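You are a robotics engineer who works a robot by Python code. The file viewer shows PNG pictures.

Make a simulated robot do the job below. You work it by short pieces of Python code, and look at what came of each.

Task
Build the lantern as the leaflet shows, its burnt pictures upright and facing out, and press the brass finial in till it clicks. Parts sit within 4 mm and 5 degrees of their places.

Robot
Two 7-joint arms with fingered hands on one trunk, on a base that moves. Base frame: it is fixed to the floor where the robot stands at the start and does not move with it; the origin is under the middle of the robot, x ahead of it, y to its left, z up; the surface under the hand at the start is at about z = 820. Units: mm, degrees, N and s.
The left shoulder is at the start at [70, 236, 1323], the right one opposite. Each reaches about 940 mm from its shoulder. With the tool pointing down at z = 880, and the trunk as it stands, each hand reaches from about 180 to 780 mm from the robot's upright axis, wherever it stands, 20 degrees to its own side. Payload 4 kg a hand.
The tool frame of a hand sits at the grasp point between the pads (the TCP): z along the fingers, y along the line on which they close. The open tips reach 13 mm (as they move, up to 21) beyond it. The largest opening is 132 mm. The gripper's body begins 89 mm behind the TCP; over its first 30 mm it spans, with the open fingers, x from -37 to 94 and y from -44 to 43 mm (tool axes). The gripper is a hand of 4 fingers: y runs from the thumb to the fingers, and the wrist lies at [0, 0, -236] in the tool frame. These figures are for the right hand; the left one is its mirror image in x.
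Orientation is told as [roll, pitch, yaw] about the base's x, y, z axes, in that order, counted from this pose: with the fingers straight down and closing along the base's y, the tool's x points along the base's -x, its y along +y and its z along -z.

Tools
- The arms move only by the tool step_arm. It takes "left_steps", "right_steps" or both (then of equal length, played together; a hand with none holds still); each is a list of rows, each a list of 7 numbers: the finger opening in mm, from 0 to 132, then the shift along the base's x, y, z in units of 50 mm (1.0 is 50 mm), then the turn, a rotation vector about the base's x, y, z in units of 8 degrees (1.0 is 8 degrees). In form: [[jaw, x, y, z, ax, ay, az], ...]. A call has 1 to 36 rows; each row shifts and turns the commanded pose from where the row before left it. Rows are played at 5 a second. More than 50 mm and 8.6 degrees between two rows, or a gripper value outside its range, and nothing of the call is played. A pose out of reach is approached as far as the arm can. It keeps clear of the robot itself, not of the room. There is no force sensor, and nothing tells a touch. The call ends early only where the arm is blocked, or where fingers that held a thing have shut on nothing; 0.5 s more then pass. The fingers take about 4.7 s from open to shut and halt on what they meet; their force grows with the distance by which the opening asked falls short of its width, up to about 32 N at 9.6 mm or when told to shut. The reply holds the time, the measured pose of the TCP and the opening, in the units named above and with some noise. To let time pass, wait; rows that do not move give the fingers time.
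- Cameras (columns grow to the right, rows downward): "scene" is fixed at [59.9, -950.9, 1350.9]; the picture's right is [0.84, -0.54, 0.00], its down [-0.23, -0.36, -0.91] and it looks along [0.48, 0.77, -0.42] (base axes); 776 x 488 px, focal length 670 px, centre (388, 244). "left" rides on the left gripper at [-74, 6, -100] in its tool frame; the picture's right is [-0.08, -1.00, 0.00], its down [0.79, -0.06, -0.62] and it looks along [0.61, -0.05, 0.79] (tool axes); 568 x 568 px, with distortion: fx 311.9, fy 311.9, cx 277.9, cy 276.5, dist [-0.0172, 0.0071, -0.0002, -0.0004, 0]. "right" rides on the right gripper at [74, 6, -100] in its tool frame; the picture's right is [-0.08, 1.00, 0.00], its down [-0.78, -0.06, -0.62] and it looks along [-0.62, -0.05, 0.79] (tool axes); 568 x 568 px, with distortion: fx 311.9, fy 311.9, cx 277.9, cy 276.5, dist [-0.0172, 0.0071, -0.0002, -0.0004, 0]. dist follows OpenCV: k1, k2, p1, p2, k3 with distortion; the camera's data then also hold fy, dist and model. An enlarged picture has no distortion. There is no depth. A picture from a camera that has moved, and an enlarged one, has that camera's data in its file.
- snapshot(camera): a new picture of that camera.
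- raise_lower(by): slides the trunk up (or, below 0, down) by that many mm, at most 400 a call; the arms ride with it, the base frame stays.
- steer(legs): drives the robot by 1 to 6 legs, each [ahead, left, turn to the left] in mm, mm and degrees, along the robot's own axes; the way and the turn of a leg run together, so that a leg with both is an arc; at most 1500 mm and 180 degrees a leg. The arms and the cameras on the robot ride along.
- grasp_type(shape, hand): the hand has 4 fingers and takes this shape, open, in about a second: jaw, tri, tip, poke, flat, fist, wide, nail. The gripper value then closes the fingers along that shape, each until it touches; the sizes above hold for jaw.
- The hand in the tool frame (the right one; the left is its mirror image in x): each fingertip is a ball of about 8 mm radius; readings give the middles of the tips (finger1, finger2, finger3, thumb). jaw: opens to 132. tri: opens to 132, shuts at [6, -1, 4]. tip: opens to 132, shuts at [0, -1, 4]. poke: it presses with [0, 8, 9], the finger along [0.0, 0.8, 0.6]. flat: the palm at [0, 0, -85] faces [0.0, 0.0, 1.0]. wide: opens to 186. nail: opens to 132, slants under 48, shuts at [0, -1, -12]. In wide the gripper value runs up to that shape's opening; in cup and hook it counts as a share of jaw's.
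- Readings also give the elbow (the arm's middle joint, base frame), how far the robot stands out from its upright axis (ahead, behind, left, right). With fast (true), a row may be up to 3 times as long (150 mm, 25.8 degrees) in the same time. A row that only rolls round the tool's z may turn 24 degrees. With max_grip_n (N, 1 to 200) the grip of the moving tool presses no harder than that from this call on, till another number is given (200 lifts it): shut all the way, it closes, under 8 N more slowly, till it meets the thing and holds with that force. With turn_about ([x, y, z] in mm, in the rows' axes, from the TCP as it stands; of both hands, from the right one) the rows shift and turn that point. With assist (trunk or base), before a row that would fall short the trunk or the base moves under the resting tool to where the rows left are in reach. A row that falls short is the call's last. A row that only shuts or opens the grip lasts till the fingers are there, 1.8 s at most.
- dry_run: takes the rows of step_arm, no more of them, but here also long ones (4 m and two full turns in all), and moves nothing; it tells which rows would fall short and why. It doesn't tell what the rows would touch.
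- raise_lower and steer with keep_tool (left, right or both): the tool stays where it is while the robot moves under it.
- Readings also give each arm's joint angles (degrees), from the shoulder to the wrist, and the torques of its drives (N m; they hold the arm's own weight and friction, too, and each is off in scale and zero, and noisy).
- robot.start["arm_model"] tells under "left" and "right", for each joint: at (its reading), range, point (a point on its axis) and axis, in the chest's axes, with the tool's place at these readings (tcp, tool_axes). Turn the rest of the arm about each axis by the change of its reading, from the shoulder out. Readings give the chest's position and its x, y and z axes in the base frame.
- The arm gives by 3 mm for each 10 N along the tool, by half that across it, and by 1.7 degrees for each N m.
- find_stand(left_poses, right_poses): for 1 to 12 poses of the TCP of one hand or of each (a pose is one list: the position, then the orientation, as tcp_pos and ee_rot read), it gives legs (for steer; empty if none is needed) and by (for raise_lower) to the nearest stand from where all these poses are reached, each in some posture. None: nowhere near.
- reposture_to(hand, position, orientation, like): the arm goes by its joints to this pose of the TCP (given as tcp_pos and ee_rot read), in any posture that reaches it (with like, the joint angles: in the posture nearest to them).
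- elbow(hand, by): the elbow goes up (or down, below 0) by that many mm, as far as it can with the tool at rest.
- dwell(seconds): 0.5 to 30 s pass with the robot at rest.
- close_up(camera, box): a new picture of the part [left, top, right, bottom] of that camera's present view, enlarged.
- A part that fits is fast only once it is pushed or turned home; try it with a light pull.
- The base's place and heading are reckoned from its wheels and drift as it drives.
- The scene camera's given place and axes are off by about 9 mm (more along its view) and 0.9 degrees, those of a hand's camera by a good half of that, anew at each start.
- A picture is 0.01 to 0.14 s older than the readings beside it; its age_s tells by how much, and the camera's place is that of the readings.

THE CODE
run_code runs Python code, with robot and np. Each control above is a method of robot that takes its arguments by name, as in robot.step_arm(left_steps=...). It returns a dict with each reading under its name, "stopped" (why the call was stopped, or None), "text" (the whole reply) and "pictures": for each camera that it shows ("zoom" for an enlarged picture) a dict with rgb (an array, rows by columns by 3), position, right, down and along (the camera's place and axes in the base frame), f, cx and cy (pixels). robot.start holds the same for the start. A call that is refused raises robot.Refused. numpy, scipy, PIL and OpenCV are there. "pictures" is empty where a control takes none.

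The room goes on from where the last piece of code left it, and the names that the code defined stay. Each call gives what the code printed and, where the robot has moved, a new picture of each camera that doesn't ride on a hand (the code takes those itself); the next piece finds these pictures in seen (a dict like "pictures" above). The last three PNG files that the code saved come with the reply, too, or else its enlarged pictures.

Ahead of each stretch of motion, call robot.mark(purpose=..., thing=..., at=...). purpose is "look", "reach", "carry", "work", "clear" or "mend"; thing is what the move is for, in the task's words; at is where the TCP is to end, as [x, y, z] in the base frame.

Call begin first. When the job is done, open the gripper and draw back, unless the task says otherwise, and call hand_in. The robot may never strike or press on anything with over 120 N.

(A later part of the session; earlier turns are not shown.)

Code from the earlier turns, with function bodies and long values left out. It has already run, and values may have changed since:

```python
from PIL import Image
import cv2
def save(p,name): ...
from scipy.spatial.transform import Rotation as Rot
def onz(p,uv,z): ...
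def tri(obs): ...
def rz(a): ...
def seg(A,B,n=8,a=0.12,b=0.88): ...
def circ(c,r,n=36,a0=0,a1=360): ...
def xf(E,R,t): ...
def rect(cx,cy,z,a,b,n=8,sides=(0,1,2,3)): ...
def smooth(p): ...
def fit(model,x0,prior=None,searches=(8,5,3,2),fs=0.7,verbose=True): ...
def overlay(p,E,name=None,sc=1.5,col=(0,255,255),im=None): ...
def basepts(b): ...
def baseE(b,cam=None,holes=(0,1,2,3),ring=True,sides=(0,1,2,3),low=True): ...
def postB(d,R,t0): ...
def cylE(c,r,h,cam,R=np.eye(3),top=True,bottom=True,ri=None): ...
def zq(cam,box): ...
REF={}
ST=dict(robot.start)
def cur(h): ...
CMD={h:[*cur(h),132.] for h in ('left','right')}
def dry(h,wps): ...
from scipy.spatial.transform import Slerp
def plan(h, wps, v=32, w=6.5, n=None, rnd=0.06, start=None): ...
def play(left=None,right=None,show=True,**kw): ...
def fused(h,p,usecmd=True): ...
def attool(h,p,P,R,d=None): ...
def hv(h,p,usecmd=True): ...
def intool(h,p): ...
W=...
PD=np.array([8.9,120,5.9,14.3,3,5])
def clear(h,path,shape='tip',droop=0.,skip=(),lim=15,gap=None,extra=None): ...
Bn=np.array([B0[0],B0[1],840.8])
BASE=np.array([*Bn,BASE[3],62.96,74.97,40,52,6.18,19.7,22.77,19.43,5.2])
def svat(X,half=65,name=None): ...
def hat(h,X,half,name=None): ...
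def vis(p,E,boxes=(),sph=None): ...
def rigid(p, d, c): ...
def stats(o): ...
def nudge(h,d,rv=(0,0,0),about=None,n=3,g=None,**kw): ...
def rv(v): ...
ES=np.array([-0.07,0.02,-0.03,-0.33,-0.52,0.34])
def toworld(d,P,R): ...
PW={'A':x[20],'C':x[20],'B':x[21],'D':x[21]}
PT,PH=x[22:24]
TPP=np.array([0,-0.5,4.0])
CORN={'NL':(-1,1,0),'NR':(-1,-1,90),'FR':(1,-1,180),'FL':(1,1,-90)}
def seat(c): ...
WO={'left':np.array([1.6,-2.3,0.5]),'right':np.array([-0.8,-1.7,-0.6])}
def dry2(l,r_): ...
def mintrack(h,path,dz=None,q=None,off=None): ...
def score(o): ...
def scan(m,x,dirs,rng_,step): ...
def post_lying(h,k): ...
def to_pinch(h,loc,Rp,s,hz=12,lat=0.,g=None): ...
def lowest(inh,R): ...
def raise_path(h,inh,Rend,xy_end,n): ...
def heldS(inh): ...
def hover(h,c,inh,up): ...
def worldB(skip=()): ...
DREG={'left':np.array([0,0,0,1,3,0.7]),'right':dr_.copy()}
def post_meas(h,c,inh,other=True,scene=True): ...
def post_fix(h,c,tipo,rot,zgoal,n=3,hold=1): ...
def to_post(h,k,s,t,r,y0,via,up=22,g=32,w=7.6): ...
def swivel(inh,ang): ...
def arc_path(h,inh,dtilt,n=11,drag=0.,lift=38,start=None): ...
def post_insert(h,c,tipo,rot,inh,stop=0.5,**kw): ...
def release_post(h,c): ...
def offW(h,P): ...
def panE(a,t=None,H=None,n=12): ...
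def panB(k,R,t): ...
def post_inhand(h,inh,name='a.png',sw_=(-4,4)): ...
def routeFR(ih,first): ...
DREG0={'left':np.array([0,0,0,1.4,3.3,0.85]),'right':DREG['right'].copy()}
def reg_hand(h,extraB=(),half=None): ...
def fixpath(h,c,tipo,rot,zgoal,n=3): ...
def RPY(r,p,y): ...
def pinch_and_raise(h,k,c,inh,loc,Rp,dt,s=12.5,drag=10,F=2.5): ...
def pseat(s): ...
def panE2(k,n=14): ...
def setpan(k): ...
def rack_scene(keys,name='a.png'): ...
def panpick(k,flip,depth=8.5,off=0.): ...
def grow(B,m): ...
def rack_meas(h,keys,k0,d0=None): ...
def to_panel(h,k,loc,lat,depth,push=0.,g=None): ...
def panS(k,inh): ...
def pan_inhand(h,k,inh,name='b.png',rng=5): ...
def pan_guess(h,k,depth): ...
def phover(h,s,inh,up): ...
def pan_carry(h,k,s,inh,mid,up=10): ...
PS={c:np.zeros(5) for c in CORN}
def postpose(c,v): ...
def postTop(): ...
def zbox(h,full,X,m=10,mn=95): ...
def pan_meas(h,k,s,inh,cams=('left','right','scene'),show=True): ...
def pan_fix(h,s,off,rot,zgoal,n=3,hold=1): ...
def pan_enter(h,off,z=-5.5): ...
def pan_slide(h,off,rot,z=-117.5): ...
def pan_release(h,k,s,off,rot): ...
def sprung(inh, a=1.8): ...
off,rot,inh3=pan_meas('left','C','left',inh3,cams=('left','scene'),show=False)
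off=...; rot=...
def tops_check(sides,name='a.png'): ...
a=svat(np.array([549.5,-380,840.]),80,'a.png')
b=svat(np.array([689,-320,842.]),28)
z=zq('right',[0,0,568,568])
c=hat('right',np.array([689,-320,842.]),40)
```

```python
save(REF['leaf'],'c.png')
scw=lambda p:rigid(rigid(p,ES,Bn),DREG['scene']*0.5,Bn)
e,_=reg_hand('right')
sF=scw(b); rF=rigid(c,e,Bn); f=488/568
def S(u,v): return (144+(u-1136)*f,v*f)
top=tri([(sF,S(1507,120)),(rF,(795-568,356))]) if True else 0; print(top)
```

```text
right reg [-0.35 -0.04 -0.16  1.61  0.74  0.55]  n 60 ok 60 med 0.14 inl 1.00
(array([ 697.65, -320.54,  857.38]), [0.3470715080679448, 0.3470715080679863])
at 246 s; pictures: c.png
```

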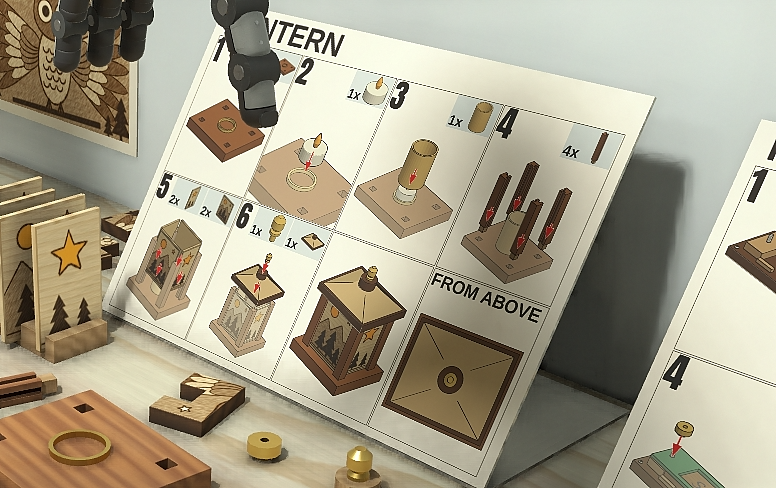

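```python
sR=scw(svat(np.array([549.5,-380,835.]),82)); rR=rigid(hat('right',np.array([549.5,-385,835.]),115),e,Bn)
for p in (sR,rR,sF,rF): smooth(p)
a_=scw(a); rz_=rigid(hv('right',z),e,Bn)
print('hole',tri([(a_,(396,146)),(rz_,(356,217))]))
for uv1,uv2 in [((58,266),(440,211)),((301,90),(333,266)),((722,260),(247,172)),((500,473),(371,72))]: print(tri([(a_,uv1),(rz_,uv2)]))
print(onz(a_,(57,307),821),onz(a_,(720,298),821))
```

```text
hole (array([ 548.87, -382.36,  873.28]), [0.30045919944500177, 0.30045919944505356])
(array([ 471.92, -332.05,  834.19]), [0.10792500070804366, 0.10792500070821183])
(array([ 582.1 , -297.81,  835.32]), [0.1442078248606324, 0.14420782486062603])
(array([ 624.83, -432.19,  836.84]), [0.19777970730803082, 0.19777970730820543])
(array([ 516.59, -467.15,  833.99]), [0.2769903166729005, 0.27699031667307955])
[ 471.23 -332.71  821.  ] [ 628.69 -429.57  821.  ]
at 246 s; pictures: 957_zoom.png, 958_zoom.png
```

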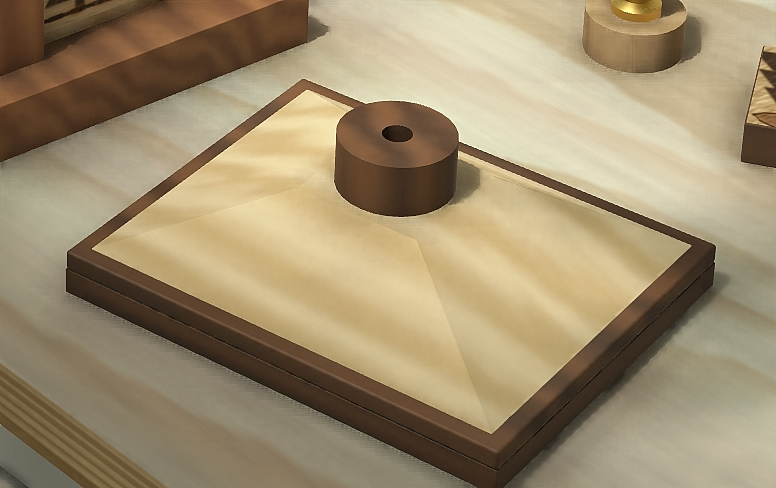

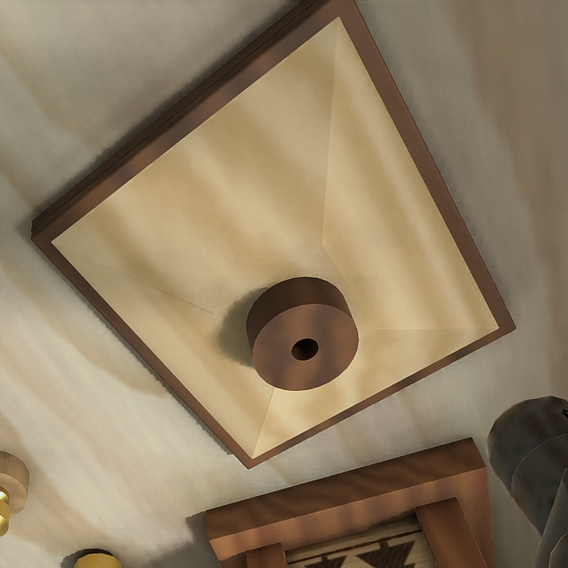

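```python
RD_=np.array([58,70.5,14.,53,65,17,35.5,52.2,4.2,23,28])  # a,b,z2,a2,b2,rk,z3,z4,rh,a3,b3
def roofB(d,R,t):
    a,b,z2,a2,b2,rk,z3,z4,rh,a3,b3=d; B=[(R,t,(-a,-b,0),(a,b,z2))]
    for f in (0.15,0.35,0.55,0.75,1): B.append((R,t,(-(a2+(a3-a2)*f),-(b2+(b3-b2)*f),0),(a2+(a3-a2)*f,b2+(b3-b2)*f,z2+(z3-z2)*f)))
    return B+[(R@rz(w),t,(-rk*.924,-rk*.383,0),(rk*.924,rk*.383,z4)) for w in(0,45,90,135)]
def roofE(d,R,t,cam):
    a,b,z2,a2,b2,rk,z3,z4,rh,a3,b3=d
    E=np.vstack([rect(0,0,0,a,b,16),rect(0,0,z2-.2,a-.2,b-.2,16),rect(0,0,z2,a2,b2,16)]+[seg((sx*(a-.2),sy*(b-.2),0),(sx*(a-.2),sy*(b-.2),z2),4) for sx in(-1,1) for sy in(-1,1)])
    return np.vstack([xf(E,R,t),cylE(t+R@[0,0,z3],rk,z4-z3,cam,R,ri=rh)])
x0=np.r_[548.9,-382.3,821,17.6,RD_[:9],0,0,0]
def un(x): return np.r_[x[4:13],RD_[9:]],rz(x[3]),x[:3]
cams=lambda x:[sR,{**rR,'position':rR['position']+x[13:16]}]
ok=[vis(p,roofE(*un(x0),p),roofB(*un(x0))) for p in cams(x0)]
m=lambda x:[(p,roofE(*un(x),p)[k]) for p,k in zip(cams(x),ok)]
x=fit(m,x0,lambda x:(x-x0)/np.r_[3,3,1,2,[3]*9,.4,.4,.4],searches=(7,5,3,2)); print(x); RD_=un(x)[0]; ROOF=x[:4].copy(); dRc=x[13:16].copy()
o=m(x); Image.fromarray(np.hstack([overlay(*o[0],sc=1.28)[:624],overlay(*o[1],sc=1.1)[:624]])).save('a.png')
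# finial
FD=np.array([16,13.,8,3,9,9,18,4,23.5])  # holder r,h; collar r,h; head r,z0,z1; top r,z (from the collar's underside)
def finE(d,R,t,cam):
    return np.vstack([cylE(t,d[2],d[3],cam,R,top=False),cylE(t+R@[0,0,d[5]],d[4],d[6]-d[5],cam,R,top=False),cylE(t+R@[0,0,d[6]],d[4],1,cam,R,top=False)[:24],cylE(t+R@[0,0,d[3]],d[2],1,cam,R,top=False)[:24],xf(circ((0,0,d[8]),d[7],24),R,t)])
def finB(d,R,t): return [(R@rz(w),t,(-d[4]*.92,-d[4]*.38,d[5]),(d[4]*.92,d[4]*.38,d[6])) for w in(0,45,90,135)]
x0=np.r_[697.6,-320.5,834,FD,dRc]; cams=lambda x:[sF,{**rF,'position':rF['position']+x[12:15]}]
EE=lambda x,p:np.vstack([finE(x[3:12],np.eye(3),x[:3],p),cylE(x[:3]-[0,0,x[4]],x[3],x[4],p)])
ok=[vis(p,EE(x0,p),finB(FD,np.eye(3),x0[:3])) for p in cams(x0)]
m=lambda x:[(p,EE(x,p)[k]) for p,k in zip(cams(x),ok)]
x=fit(m,x0,lambda x:(x-x0)/np.r_[3,3,2,[2]*9,.4,.4,.4],searches=(12,8,5,3,2)); print(x); FD=x[3:12].copy(); FIN=x[:3].copy()
o=m(x); Image.fromarray(np.hstack([overlay(*o[0],sc=1.28)[:624],overlay(*o[1],sc=1.1)[:624]])).save('b.png')
```

```text
n 219 ok 219 med px 0.09 inl 1.00
  n 208 ok 208 med px 0.13 inl 1.00
  sd [0.28 0.33 0.41 0.04 0.4  0.19 0.35 0.06 0.06 0.02 0.35 0.35 0.03 0.28 0.23 0.19]
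[ 548.97 -382.01  821.45   18.39   58.96   71.09   13.94   53.85   65.79   16.93   35.92   51.95    4.24   -0.51    0.24   -0.66]
  n 249 ok 243 med px 0.20 inl 0.95
  n 248 ok 244 med px 0.14 inl 0.98
  sd [0.41 0.41 0.34 0.02 0.03 0.01 0.02 0.01 0.03 0.03 0.02 0.03 0.28 0.23 0.18]
[ 696.37 -322.    835.18   15.97   14.05    7.97    2.98    8.95    8.96   18.01    3.98   23.07   -0.26   -0.05   -0.83]
at 246 s; pictures: a.png, b.png
```

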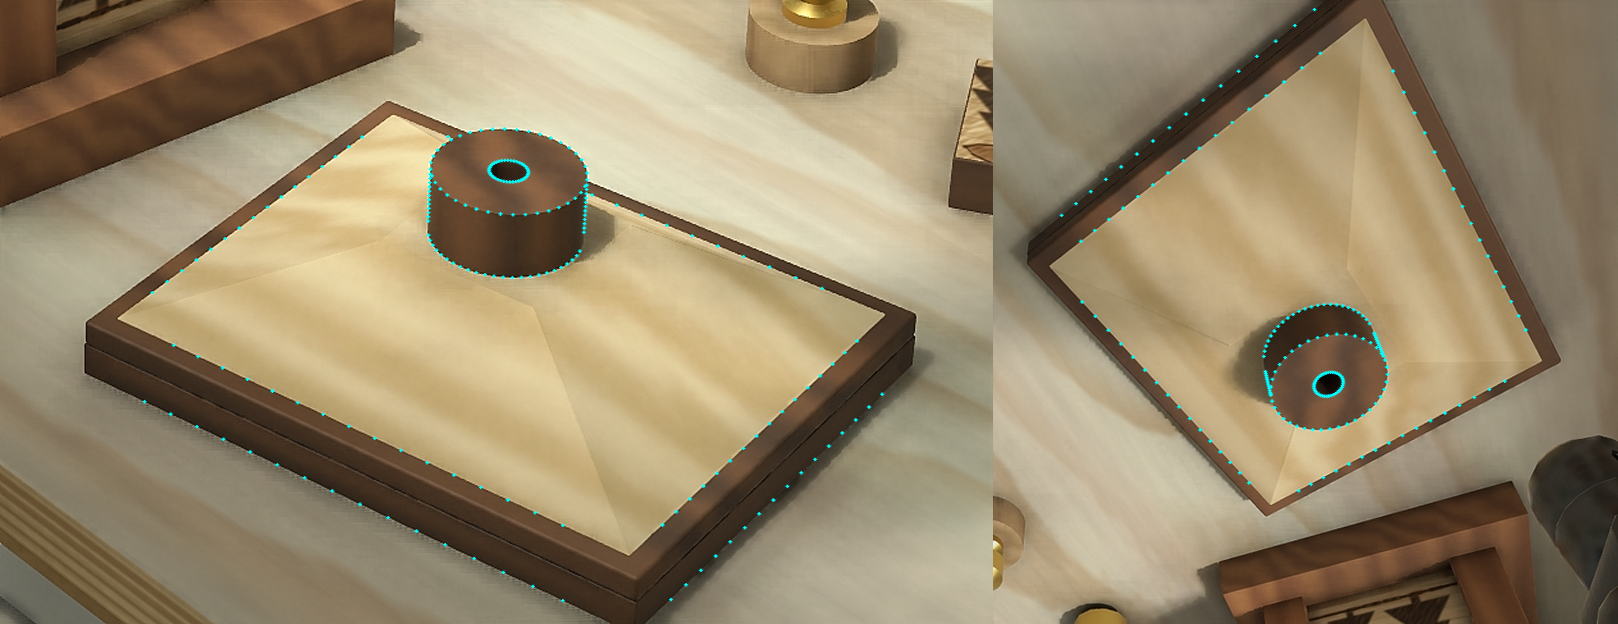

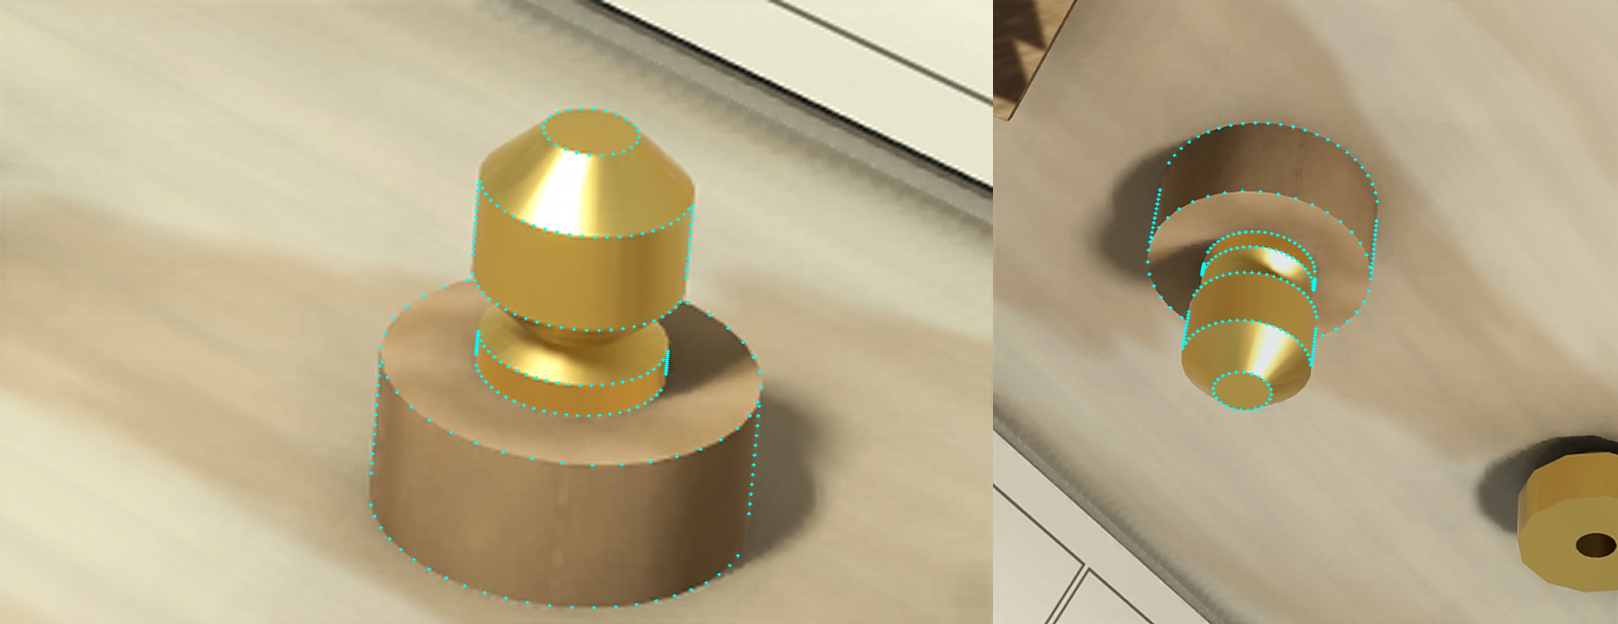

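```python
print(tri([(sR,(417,239)),(rR,(323,245))]), rz(-ROOF[3])@(tri([(sR,(417,239)),(rR,(323,245))])[0]-ROOF[:3]))
RD_[:2]=[58,70]
def roofBv(d,R,t): return grow(roofB(d,R,t),-0.45)
x0=np.r_[ROOF,RD_[:9],dRc]; cams=lambda x:[sR,{**rR,'position':rR['position']+x[13:16]}]
ok=[vis(p,roofE(*un(x0),p),roofBv(*un(x0))) for p in cams(x0)]
m=lambda x:[(p,roofE(*un(x),p)[k]) for p,k in zip(cams(x),ok)]
x=fit(m,x0,lambda x:(x-x0)/np.r_[3,3,1,2,[3]*9,.4,.4,.4],searches=(3,2,2)); print(x); RD_=un(x)[0]; ROOF=x[:4].copy()
o=m(x); Image.fromarray(np.hstack([overlay(*o[0],sc=1.28)[:624],overlay(*o[1],sc=1.1)[:624]])).save('a.png')
for k in ('roof','roof2','knob'): W.pop(k,None)
def setroof(R,t):
    for i,b_ in enumerate(roofB(RD_,R,t)): W['roof%d'%i]=b_
setroof(rz(ROOF[3]),ROOF[:3]); W['fin']=(np.eye(3),np.r_[FIN[:2],821],(-16,-16,0),(16,16,38))
Rs,ts=pseat('left'); W['pan_left']=(Rs,ts,(-PW['C'],-PT,0),(PW['C'],PT,116))
p,R,g=CMD['left']; pthL=plan('left',[(p+[0,2,48],R,17),([560,-60,1008],RPY(0,6,35),120),([570,-10,985],RPY(0,15,80),120)],w=7.6,start=(p,R,17))
Rk=RPY(0,0,ROOF[3]+90); pk=ROOF[:3]+[0,0,RD_[6]+10]-Rk@TPP
pthR=plan('right',[(pk+WO['right']+[3,-8,70],Rk,52),(pk+WO['right']+[0,0,28],Rk,52)],n=len(pthL))
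clear('left',offW('left',pthL),lim=25); mintrack('left',pthL); clear('right',pthR+[(pk,Rk,52)],lim=20); mintrack('right',pthR); r=dry2(pthL,pthR)
```

```text
(array([ 536.5 , -407.08,  857.68]), [0.2340324975443076, 0.23403249754422342]) [-19.74 -19.85  36.23]
  n 291 ok 289 med px 0.15 inl 0.98
  n 282 ok 276 med px 0.16 inl 0.96
  sd [0.27 0.32 0.3  0.03 0.06 0.06 0.07 0.05 0.05 0.02 0.09 0.08 0.03 0.27 0.23 0.18]
[ 548.89 -382.16  821.32   18.38   58.73   70.88   14.16   53.82   65.75   16.92   36.15   52.18    4.24   -0.62    0.26   -0.78]
clearance: [(('pan_left', 'th'), (4.9, 0)), (('pan_left', 'f2'), (8.4, 0)), (('postNL', 'th'), (21.8, 0)), (('postNL', 'f2'), (23.7, 0)), (('postFL', 'th'), (23.9, 0))]
   margins [22, 23, 22, 22, 22, 22, 22, 22, 22, 22, 22, 23, 23, 23, 23] [ 101.   44. -112.  113.  -61.   10.  -30.]
clearance: [(('roof5', 'th'), (6.8, 15)), (('roof5', 'f2'), (7.1, 15)), (('roof4', 'th'), (7.4, 15)), (('roof4', 'f2'), (7.5, 15)), (('roof6', 'th'), (10.4, 15)), (('roof3', 'th'), (11.2, 15)), (('roof9', 'th'), (11.4, 15)), (('roof3', 'f2'), (11.4, 15)), (('roof6', 'f2'), (11.4, 15)), (('roof7', 'th'), (11.4, 15)), (('roof7', 'f2'), (12.4, 15)), (('roof9', 'f2'), (12.4, 15)), (('roof2', 'th'), (15.6, 15)), (('roof2', 'f2'), (15.8, 15)), (('roof8', 'th'), (19.5, 15)), (('roof1', 'th'), (20.0, 15))]
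   margins [14, 15, 15, 15, 15, 16, 16, 16, 16, 16, 17, 17, 18, 18, 18] [  95.   45. -118.  114.  -66.   -6.  -42.]
every row is in reach
at 246 s; pictures: scene, a.png
```

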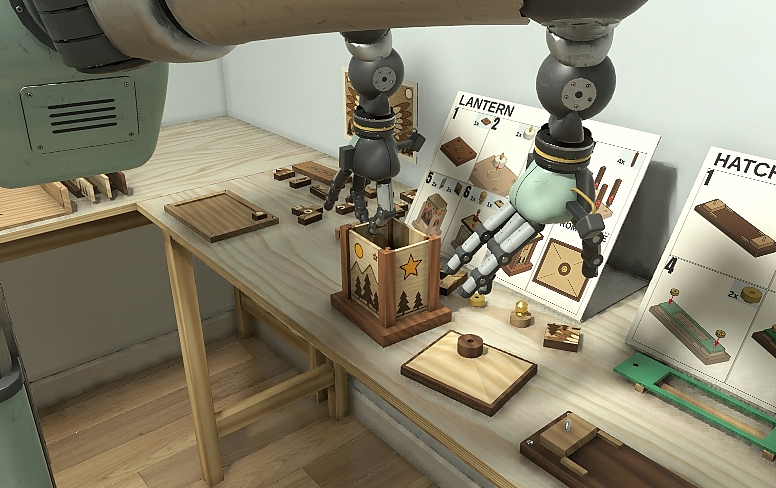

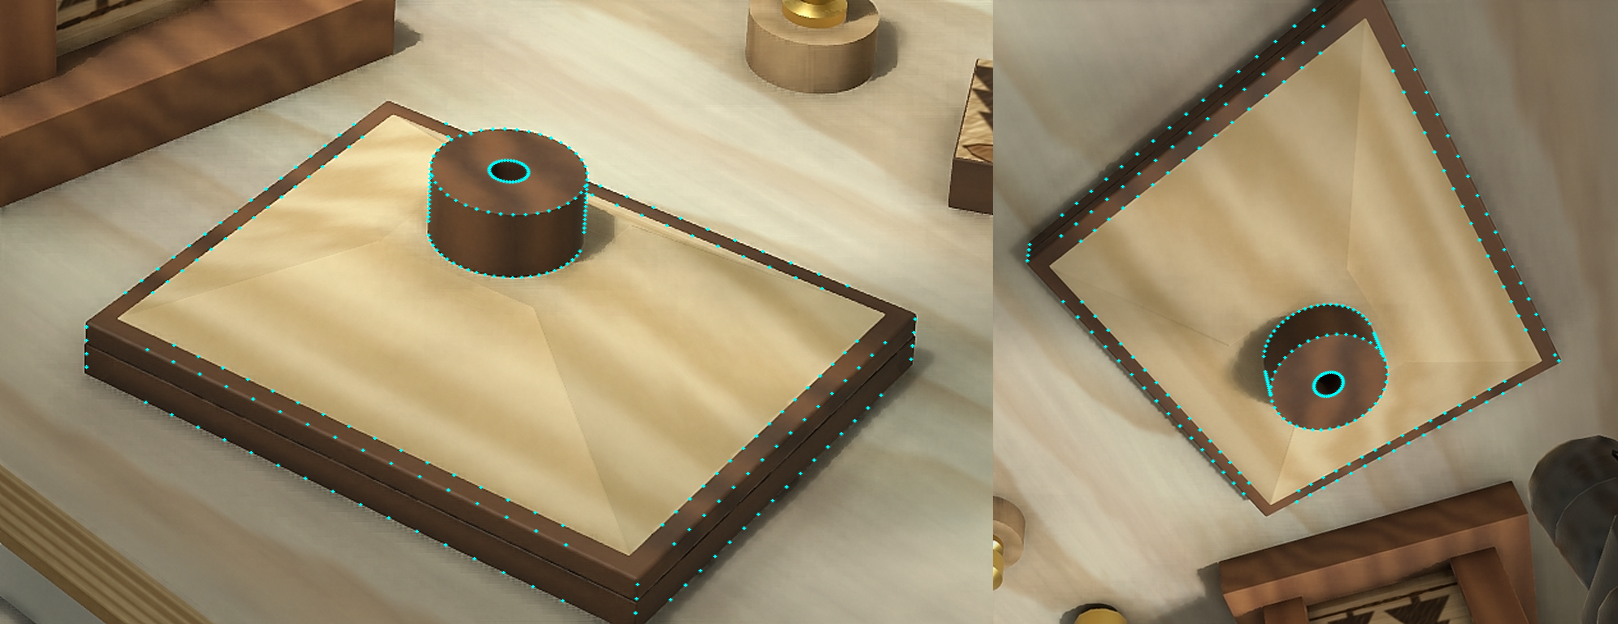

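```python
RD_[9:]=20; setroof(rz(ROOF[3]),ROOF[:3])
robot.mark(purpose='clear',thing='star panel',at=[570.,-10.,985.])
play(left=[(p,R,17)])
play(left=pthL[:4],show=False) if False else None
robot.mark(purpose='reach',thing='roof',at=[float(v) for v in pk+WO['right']])
play(left=pthL,right=pthR+[pthR[-1]])
def roof_lying():
    h='right'; z=zq(h,[0,0,568,568]); P,R=fused(h,z); Rr,t=rz(ROOF[3]),ROOF[:3]+WO[h]
    V=[attool(h,z,P,R),attool(h,zbox(h,attool(h,z,P,R),[t+[0,0,45]],75),P,R)]
    for p in V: smooth(p)
    ok=[vis(p,roofE(RD_,Rr,t,p),roofBv(RD_,Rr,t)) for p in V]; m=lambda x:[(p,roofE(RD_,rv([x[4],x[5],0])@rz(x[3]),x[:3],p)[k]) for p,k in zip(V,ok)]
    x0=np.r_[t,ROOF[3],0,0]; x=scan(m,x0,[np.eye(6)[i] for i in(0,1,0,1)],3,0.2); x=fit(m,x,lambda x:(x-x0)/[3,3,2,1,.3,.3],searches=(5,3,2))
    loc=R.T@(x[:3]+[0,0,RD_[7]]-(P+R@TPP)); print(x-x0,'knob top rel. pinch (tool axes)',loc)
    Image.fromarray(np.hstack([overlay(*a,sc=1.2) for a in m(x)])).save('b.png'); Rw=rv([x[4],x[5],0])@rz(x[3]); return loc,(R.T@Rw,R.T@(x[:3]-P))
loc,inh=roof_lying(); save(zq('left',[0,0,568,568]),'c.png')
```

```text
left t 248.0 [ 541.2 -141.2  953.5] [5.8 0.2 2.2] gap 17.0 q [ 116.   -4. -131.  106.  -48.   16.  -74.]
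   err [ 1.71 -0.02  0.92] [-0.1   0.14 -0.09] tips [[-22.8, 103.0, -12.0], [0.7, 17.3, 6.1], [23.0, 99.3, -8.8], [0.3, -18.5, 2.8]]
left t 252.1 [571.6  -8.4 983.6] [ 0.4 14.9 80.1] gap 119.2 q [ 112.   40. -126.  114.  -51.   14.  -27.]
right t 252.1 [ 547.5 -385.3  899.3] [  0.2  -0.3 108.2] gap 51.7 q [  95.   46. -118.  114.  -66.   -6.  -42.]
   err [ 1.6  1.6 -1.4] [ 0.17  0.36 -0.  ] tips [[-22.8, 103.0, -12.0], [0.4, 67.7, 4.9], [23.0, 99.3, -8.8], [-0.2, -70.1, 3.7]]
   err [-0.11 -1.29  0.42] [ 0.22  0.28 -0.18] tips [[22.8, 102.1, -11.7], [-0.1, 33.0, 4.7], [-23.7, 101.9, -12.0], [0.5, -35.8, 4.5]]
  n 262 ok 257 med px 0.30 inl 0.92
  n 262 ok 150 med px 0.34 inl 0.97
  sd [0.05 0.04 0.05 0.06 0.03 0.06]
[-0.04  0.54  0.21  0.2  -0.04  0.09] knob top rel. pinch (tool axes) [-1.02 -0.05 21.87]
at 252 s; pictures: scene, b.png, c.png
```

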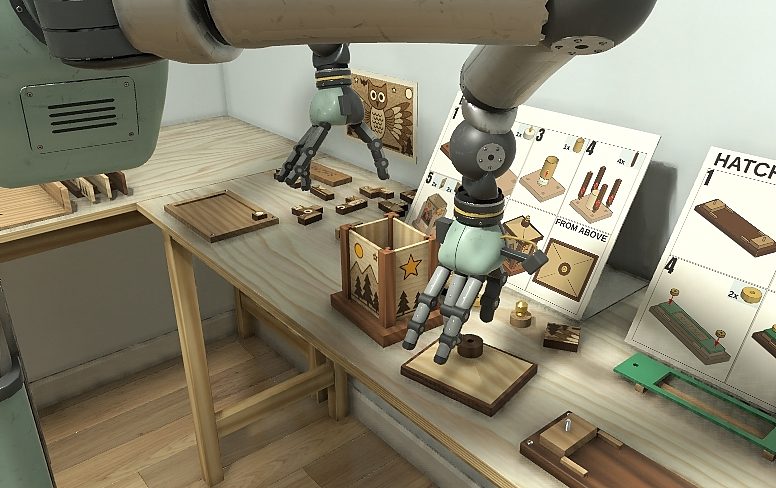

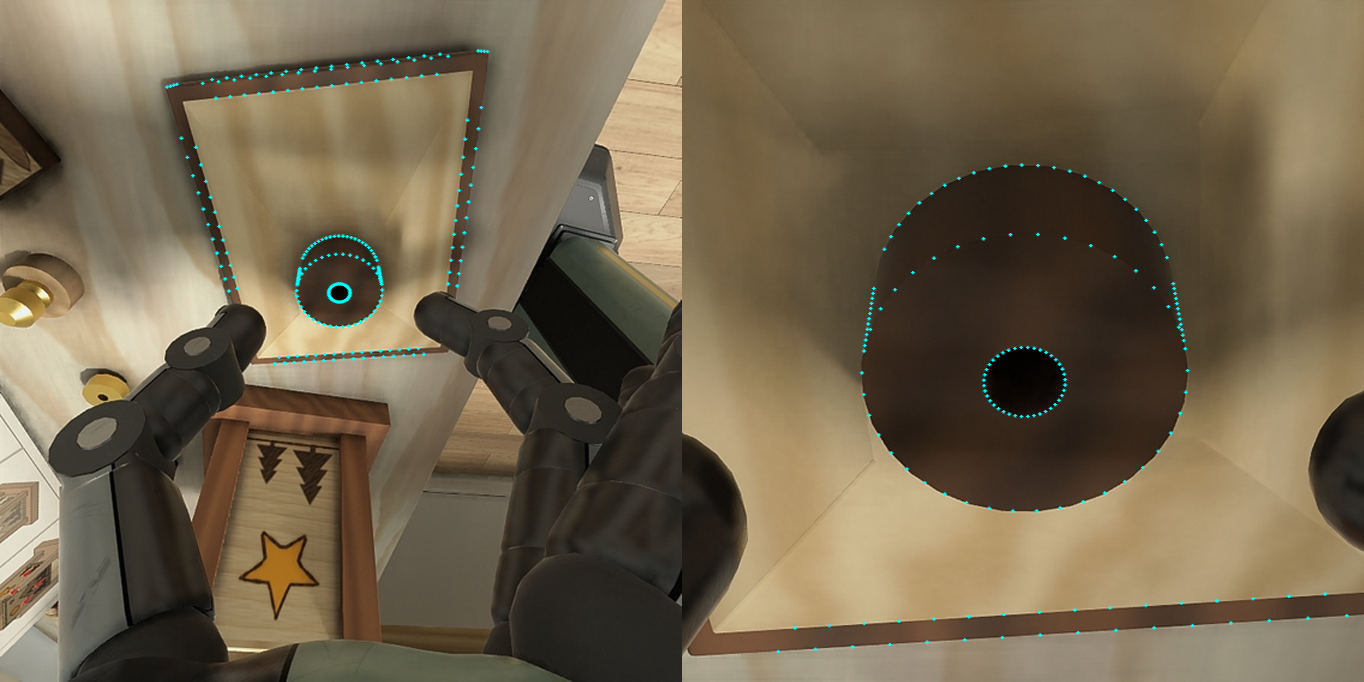

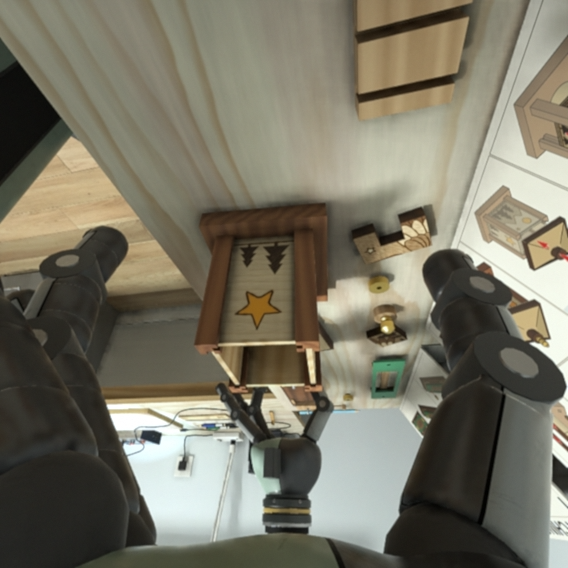

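```python
p,R,g=CMD['right']; d=R@(loc-[0,0,-6.5])
pth=plan('right',[(p+d*[1,1,.5],R,43),(p+d,R,43)],v=9); clear('right',offW('right',pth),lim=25,skip=tuple('roof%d'%i for i in range(10)))
play(right=pth+[pth[-1]]); loc,inh=roof_lying(); _=svat(ROOF[:3]+[0,0,50],45,'a.png')
```

```text
clearance: []
right t 253.6 [ 548.7 -383.8  868.1] [  0.2  -0.3 108.2] gap 41.6 q [  92.   44. -120.  111.  -62.   -9.  -44.]
   err [ 1.36 -0.77 -2.41] [ 0.22  0.28 -0.18] tips [[22.5, 98.8, -9.9], [0.3, 28.9, 5.2], [-22.9, 102.9, -12.9], [0.4, -31.3, 4.2]]
  n 256 ok 254 med px 0.28 inl 0.94
  n 256 ok 155 med px 0.41 inl 0.99
  sd [0.04 0.03 0.04 0.05 0.02 0.05]
[ 0.41  0.99 -0.23  0.21 -0.05  0.11] knob top rel. pinch (tool axes) [-0.25  0.42 -7.45]
at 254 s; pictures: scene, b.png, a.png
```

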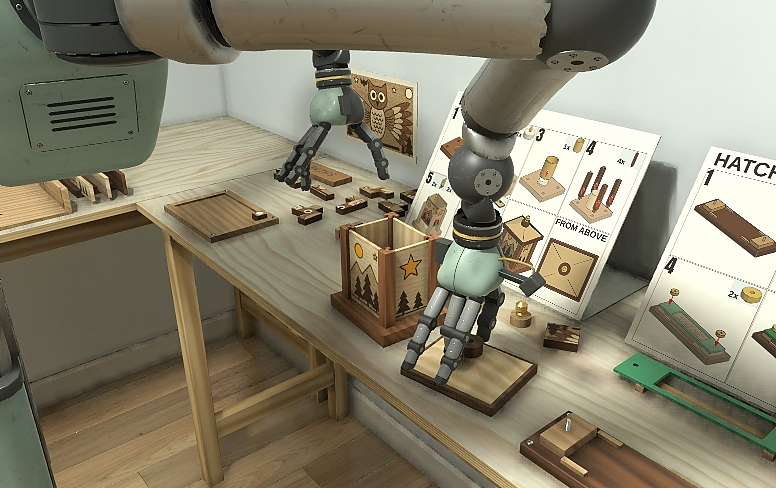

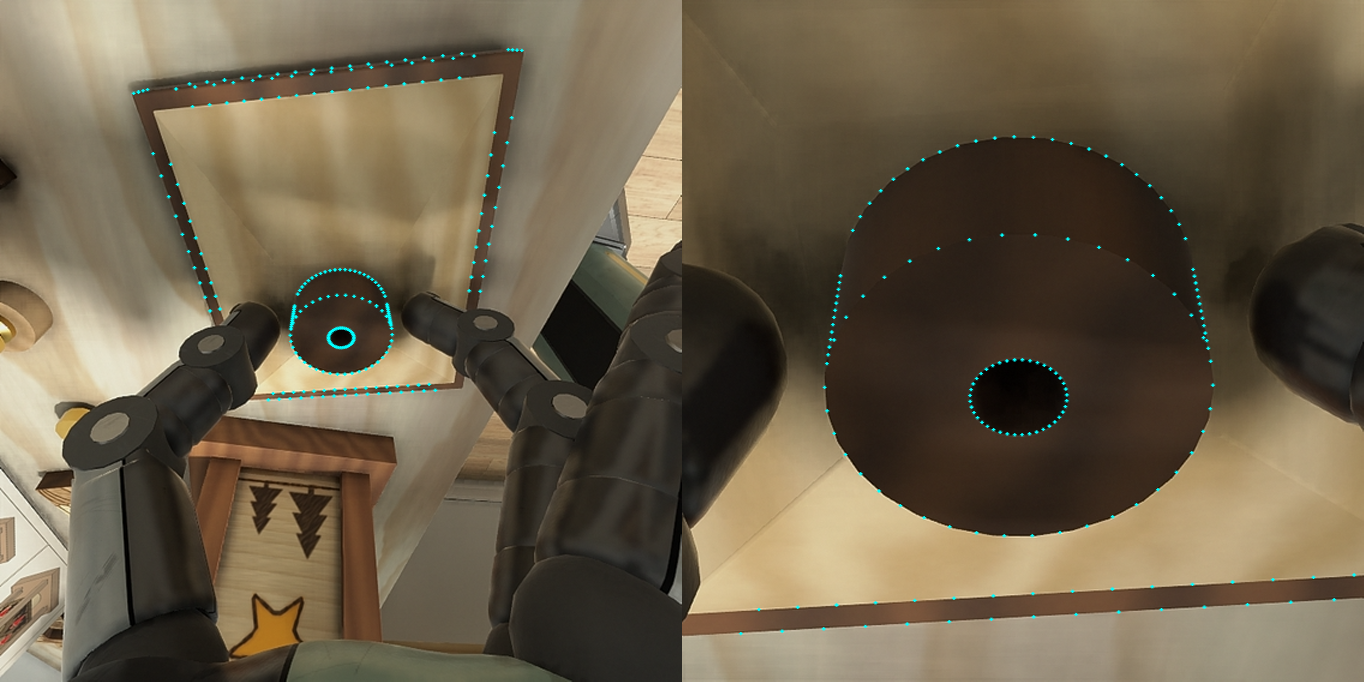

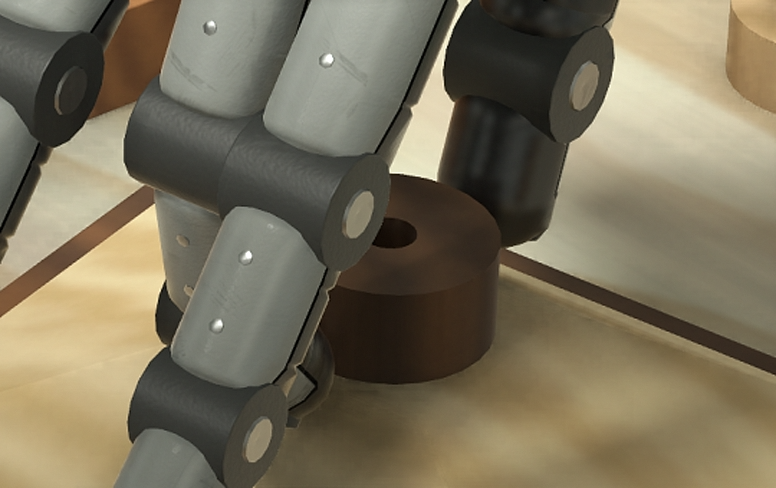

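```python
p,R,g=CMD['right']; q=p+[0,0,0.5]
play(right=[(q,R,37),(q,R,0)],max_grip_n=6)
if ST['right_finger_gap']>34: play(right=[(q,R,0)]*3)
assert 28<ST['right_finger_gap']<34.5
RSEAT=(rz(BASE[3]),BASE[:3]+[0,0,112])
robot.mark(purpose='carry',thing='roof onto the posts',at=[float(v) for v in RSEAT[1]+[0,0,49]+WO['right']])
play(right=[(q+[0,0,z],R,0) for z in (0,1,3,7,12,16)])
def roof_inhand(inh,name='b.png'):
    h='right'; z=zq(h,[0,0,568,568]); P,R=cur(h); V=[intool(h,z),intool(h,zq(h,[95,20,455,380])),intool(h,zq(h,[205,190,365,350]))]; R0_,t0=inh; c=np.array([0,0,4.])
    for p in V: smooth(p)
    def pose(x): Q=rv(x[:3]); return Q@R0_,c+Q@(t0-c)+x[3:6]
    pw=attool(h,z,P,R); ok=vis(pw,roofE(RD_,R@R0_,P+R@t0,pw),roofBv(RD_,R@R0_,P+R@t0)); m=lambda x:[(p,roofE(RD_,*pose(x),p)[ok]) for p in V]
    x=scan(lambda x:m(x)[:1],np.zeros(6),[np.eye(6)[i] for i in(5,1,0,2,3,4,5,1)],3,0.2); x=fit(m,x,lambda x:x/3,searches=(6,4,3,2)); print('in-hand change (tool axes)',x)
    Image.fromarray(np.hstack([overlay(*a,sc=1.2) for a in m(x)[1:]])).save(name); Rr,tr=pose(x); print('knob top rel pinch',tr+Rr@[0,0,RD_[7]]-TPP); return Rr,tr
inh1=roof_inhand(inh)
```

```text
right t 255.2 [ 548.3 -384.3  870.9] [  0.2  -0.3 108.2] gap 31.0 q [  92.   44. -120.  111.  -62.   -8.  -44.]
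   err [ 0.96 -1.27 -0.11] [ 0.22  0.28 -0.18] tips [[22.7, 96.2, -8.0], [-0.1, 22.6, 5.5], [-22.7, 95.7, -7.1], [0.1, -26.0, 3.0]]
right t 256.8 [ 549.1 -385.1  886. ] [  0.1  -0.3 108.2] gap 30.7 q [  94.   45. -119.  113.  -64.   -7.  -43.]
   err [ 1.76 -2.07 -1.01] [ 0.25  0.19 -0.18] tips [[22.9, 85.1, 0.4], [-0.1, 22.6, 5.5], [-23.4, 84.7, 1.3], [0.1, -26.0, 3.0]]
  n 230 ok 226 med px 0.24 inl 0.94
  n 230 ok 223 med px 0.21 inl 0.93
  n 230 ok 127 med px 0.40 inl 1.00
  sd [0.03 0.02 0.03 0.02 0.01 0.03]
in-hand change (tool axes) [ 0.4   0.17  0.13 -0.61 -0.57  1.46]
knob top rel pinch [-0.9  -0.22 -6.  ]
at 257 s; pictures: scene, b.png
```

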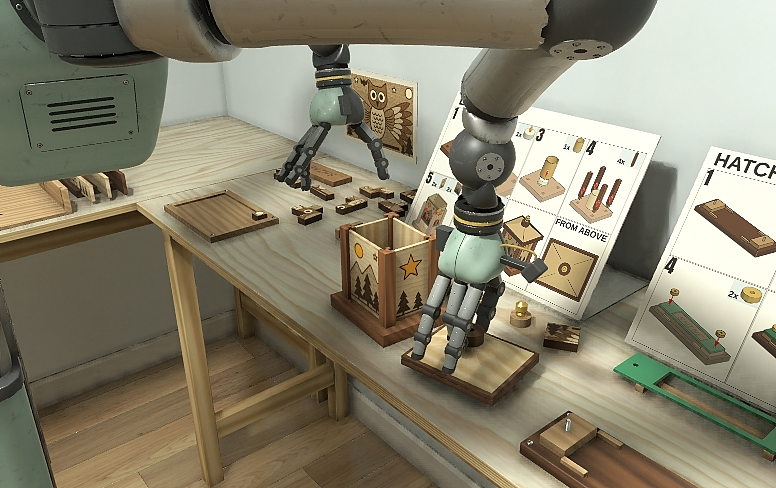

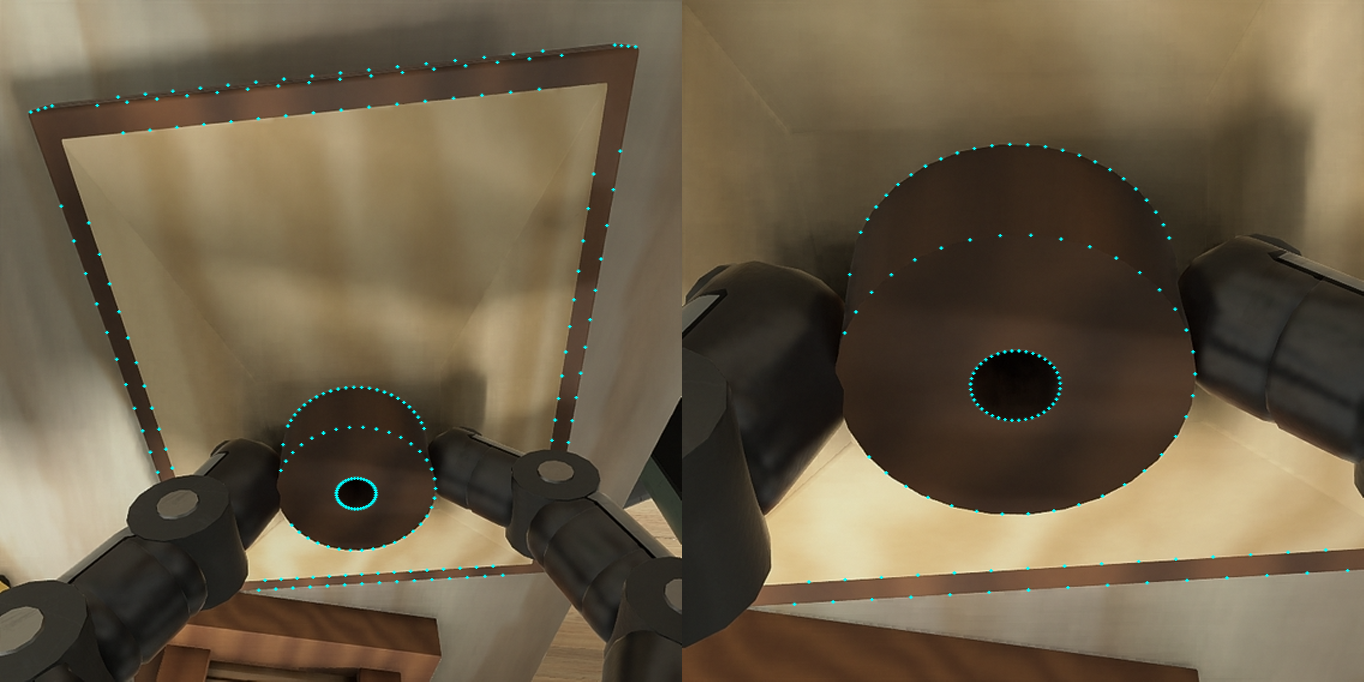

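```python
def roofS(inh): return np.array([[*(inh[1]+inh[0]@[x,y,5]),5] for x in np.linspace(-54,54,13) for y in np.linspace(-66,66,15)])
p,R,g=CMD['right']; RH=RSEAT[0]@inh1[0].T; PHv=BASE[:3]+[0,0,128]+WO['right']-RH@inh1[1]; sl=Slerp([0,1],Rot.from_matrix([R,RH]))
pth=plan('right',[(np.r_[p[:2],PHv[2]+5],sl(.6).as_matrix(),0),(np.r_[p[0],-310,PHv[2]+26],sl(.9).as_matrix(),0),(PHv+[0,-15,20],RH,0),(PHv,RH,0)],v=22)
clear('right',offW('right',pth),gap=31,droop=.7,skip=tuple('roof%d'%i for i in range(10)),extra=roofS(inh1),lim=25); mintrack('right',pth); assert 'every row' in dry('right',pth+[(PHv-[0,0,18],RH,0)])['text']
for i in range(10): W.pop('roof%d'%i)
play(right=pth+[pth[-1]])
inh2=roof_inhand(inh1)
def roof_meas(inh,cams=('left','scene'),pose0=None,name='a.png'):
    V=[]; ET=postTop(); C=list(CORN); h='right'; z=zq(h,[0,0,568,568]); P,R=toworld(DREG[h],*fused(h,z))
    R0_,t0=(R@inh[0],P+R@inh[1]) if pose0 is None else pose0; ctr=np.r_[BASE[:2],968]
    for cam in cams:
        if cam=='scene': V+=[(cam,rigid(svat(ctr,85),ES,Bn),0),(cam,rigid(svat(np.r_[BASE[:2],920],150),ES,Bn),1)]
        else:
            z=zq(cam,[0,0,568,568]); PR=fused(cam,z); full=rigid(attool(cam,z,*PR),DREG[cam],Bn); cs=[t0+R0_@[a*59,b*71,0] for a in(-1,1) for b in(-1,1)]
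            V+=[(cam,attool(cam,zbox(cam,full,cs,12),*PR),0),(cam,attool(cam,zbox(cam,full,np.vstack([basepts(BASE)[:4],cs]),15),*PR),1)]
    for v in V: smooth(v[1])
    ci={c:26+6*i for i,c in enumerate(cams)}; pose=lambda x:(rv(x[:3])@R0_,t0+x[3:6]); cv=lambda x,cam,p:rigid(p,x[ci[cam]:ci[cam]+6],Bn)
    x0=np.r_[np.zeros(6),np.concatenate([PS[c] for c in C]),np.concatenate([DREG[c] for c in cams])]
    def mk(x,parts='pw',only=None):
        Rr,tr=pose(x); L=[]; RB=roofB(RD_,Rr,tr)
        for cam,p,wide in V:
            if only and cam!=only: continue
            q=cv(x,cam,p); PB={c:postB(PD,*postpose(c,x[6+5*i:11+5*i])) for i,c in enumerate(C)}; oth=grow([W[n] for n in W if n.startswith(('sleeve','pan'))]+RB,1.2)
            a=vis(q,roofE(RD_,Rr,tr,q),roofBv(RD_,Rr,tr))&('p' in parts)
            b=[ET[vis(q,xf(ET,*postpose(c,x[6+5*i:11+5*i])),PB[c]+grow(sum([PB[o] for o in C if o!=c],[]),0.8)+oth)&('w' in parts)] for i,c in enumerate(C)]
            EB=baseE(BASE,q,ring=False); EB=EB[vis(q,EB,grow(sum(PB.values(),[]),2)+oth)&bool(wide and 'w' in parts)]; L.append((cam,p,a,b,EB))
        return lambda x:[(cv(x,cam,p),np.vstack([roofE(RD_,*pose(x),p)[a],EB]+[xf(b[i],*postpose(c,x[6+5*i:11+5*i])) for i,c in enumerate(C)])) for cam,p,a,b,EB in L]
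    x=x0.copy(); I=np.eye(len(x))
    for cam in cams:
        if cam=='scene': continue
        p=[v[1] for v in V if v[0]==cam][0]; D=[I[ci[cam]+3:ci[cam]+6].T@p[a] for a in('right','down')]; x=scan(mk(x,'w',cam),x,D*2,3,0.2)
    x=scan(mk(x,'p'),x,[I[5],I[3],I[4],I[5],I[3]],2.5,0.15)
    mu=np.r_[np.zeros(26),np.concatenate([np.zeros(6) if c=='scene' else np.r_[0,0,0,DREG0[c][3:]] for c in cams])]
    sg=np.r_[.5,.5,.5,3,3,3,np.tile([.25,.25,1,.25,.25],4),np.concatenate([[.03,.03,.03,.2,.2,.2] if c=='scene' else [.3,.3,.3,3,3,3] for c in cams])]
    x=fit(mk(x),x,lambda x:(x-mu)/sg,searches=(5,3),verbose=False); m=mk(x); x=fit(m,x,lambda x:(x-mu)/sg,searches=(3,2),verbose=False); stats(m(x))
    for i,c in enumerate(C): PS[c]=x[6+5*i:11+5*i].copy()
    for c in cams: DREG[c]=x[ci[c]:ci[c]+6].copy()
    Rr,tr=pose(x); T=[(lambda a:a[1]+a[0]@[0,0,120])(postpose(c,PS[c])) for c in C]; off=tr-np.mean(T,0); rot=np.degrees(Rot.from_matrix(Rr@rz(BASE[3]).T).as_rotvec())
    print('post tops off',{c:np.round((t-seat(c)[1])[:2],2) for c,t in zip(C,T)}); print('x',x[:6],{c:DREG[c] for c in cams},'\nROOF underside off',off,'rot',rot)
    o=m(x); Image.fromarray(np.hstack([overlay(*o[i],sc=1.4 if V[i][0]!='scene' else 1.63)[:795] for i in range(0,len(V),2)])).save(name)
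    return off,rot,(Rr,tr)
off,rot,RP=roof_meas(inh2)
```

```text
clearance: [(('postNL', 'held'), (8.0, 17)), (('postFL', 'held'), (8.0, 17)), (('postFR', 'held'), (8.0, 17)), (('postNR', 'held'), (8.0, 17)), (('pan_left', 'held'), (12.1, 17)), (('pan_far', 'held'), (15.1, 17)), (('pan_near', 'held'), (15.1, 17)), (('pan_right', 'held'), (15.2, 17)), (('table', 'held'), (22.0, 0))]
   margins [18, 17, 16, 16, 15, 15, 14, 15, 16, 17, 18, 19, 20, 21, 21, 22, 22, 23] [ 114.   15. -118.  113.  -61.   14.    4.]
every row is in reach
right t 261.6 [ 543.3 -194.7 1017.8] [ 0.2 -0.7 91.8] gap 30.7 q [ 108.   18. -110.  114.  -70.   10.    2.]
   err [ 0.13 -2.16 -0.58] [ 0.33 -0.18 -0.25] tips [[23.2, 78.9, 2.3], [-0.1, 22.6, 5.5], [-23.2, 80.3, 3.0], [0.1, -26.0, 3.0]]
  n 228 ok 226 med px 0.20 inl 0.97
  n 228 ok 226 med px 0.21 inl 0.95
  n 228 ok 126 med px 0.35 inl 1.00
  sd [0.03 0.02 0.04 0.02 0.01 0.03]
in-hand change (tool axes) [ 0.06  0.05  0.11 -0.   -0.03  0.01]
knob top rel pinch [-0.91 -0.24 -5.99]
  n 309 ok 288 med 0.34 inl 0.89
  n 374 ok 260 med 0.30 inl 0.90
  n 302 ok 275 med 0.22 inl 0.87
  n 377 ok 371 med 0.23 inl 0.94
post tops off {'NL': array([-0.12, -0.25]), 'NR': array([-0.03,  0.11]), 'FR': array([-0.04,  0.03]), 'FL': array([ 0.03, -0.06])}
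x [ 0.49 -0.15  0.07 -0.64  0.05  0.26] {'left': array([ 0.05,  0.01,  0.15,  1.2 ,  4.06, -0.06]), 'scene': array([-0.01,  0.  , -0.  ,  0.1 ,  0.04, -0.2 ])} 
ROOF underside off [ 0.77 -1.11  7.96] rot [ 0.27 -0.42 -0.4 ]
at 262 s; pictures: scene, b.png
```

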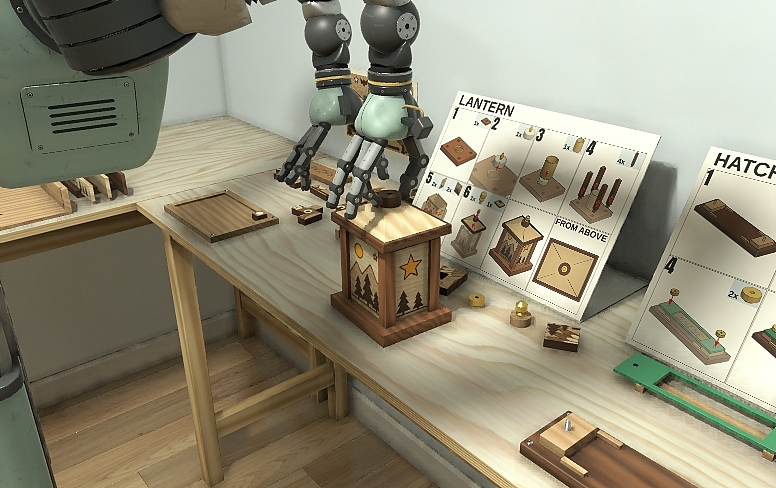

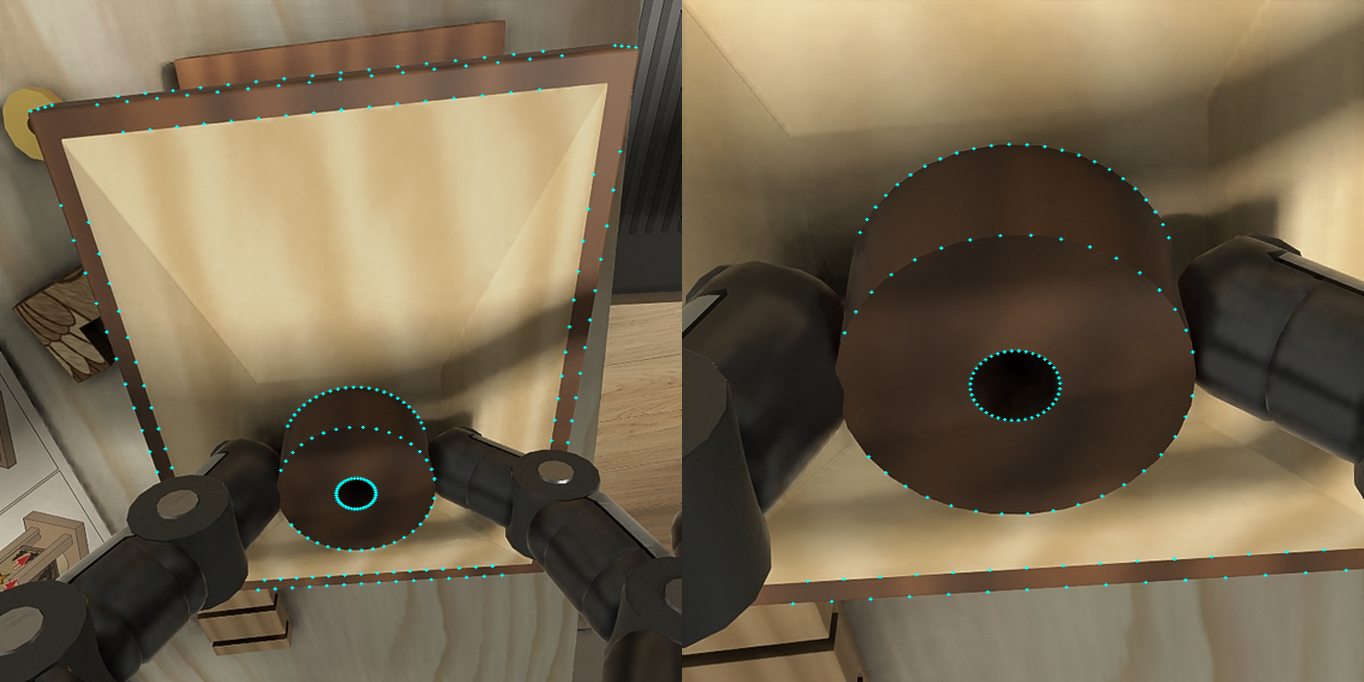

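```python
def shrink(name='a.png',w=1600):
    im=Image.open(name); im.resize((w,int(im.height*w/im.width)),Image.LANCZOS).save(name)
p,R,g=CMD['right']
nudge('right',np.array([0,0,2.2])-off,-rot,about=p-[0,0,50],n=3)
inh2=roof_inhand(inh2,'d.png'); import os; os.remove('d.png')
off,rot,RP=roof_meas(inh2); shrink()
```

```text
right t 262.5 [ 544.1 -193.  1011.4] [ 0.6 -0.2 92.3] gap 30.7 q [ 108.   18. -110.  112.  -70.   10.    1.]
   err [ 1.33 -1.8  -1.23] [ 0.08 -0.22 -0.15] tips [[23.2, 78.9, 2.3], [-0.1, 22.6, 5.5], [-23.2, 80.3, 3.0], [0.1, -26.0, 3.0]]
  n 228 ok 227 med px 0.20 inl 0.98
  n 228 ok 227 med px 0.19 inl 0.95
  n 228 ok 126 med px 0.36 inl 1.00
  sd [0.03 0.02 0.04 0.02 0.01 0.03]
in-hand change (tool axes) [ 0.04 -0.06  0.   -0.01 -0.    0.01]
knob top rel pinch [-0.9  -0.24 -5.98]
  n 274 ok 254 med 0.35 inl 0.85
  n 339 ok 226 med 0.40 inl 0.91
  n 298 ok 272 med 0.21 inl 0.87
  n 373 ok 367 med 0.22 inl 0.93
post tops off {'NL': array([-0.1 , -0.06]), 'NR': array([-0.03,  0.11]), 'FR': array([-0.02,  0.01]), 'FL': array([-0.03,  0.64])}
x [ 0.39 -0.09  0.14 -0.4   0.11  0.19] {'left': array([ 0.05,  0.  ,  0.17,  1.22,  4.09, -0.01]), 'scene': array([ 0.  , -0.  , -0.  ,  0.08,  0.01, -0.16])} 
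ROOF underside off [ 0.98 -0.28  1.9 ] rot [-0.17  0.01  0.17]
at 263 s; pictures: scene, a.png
```

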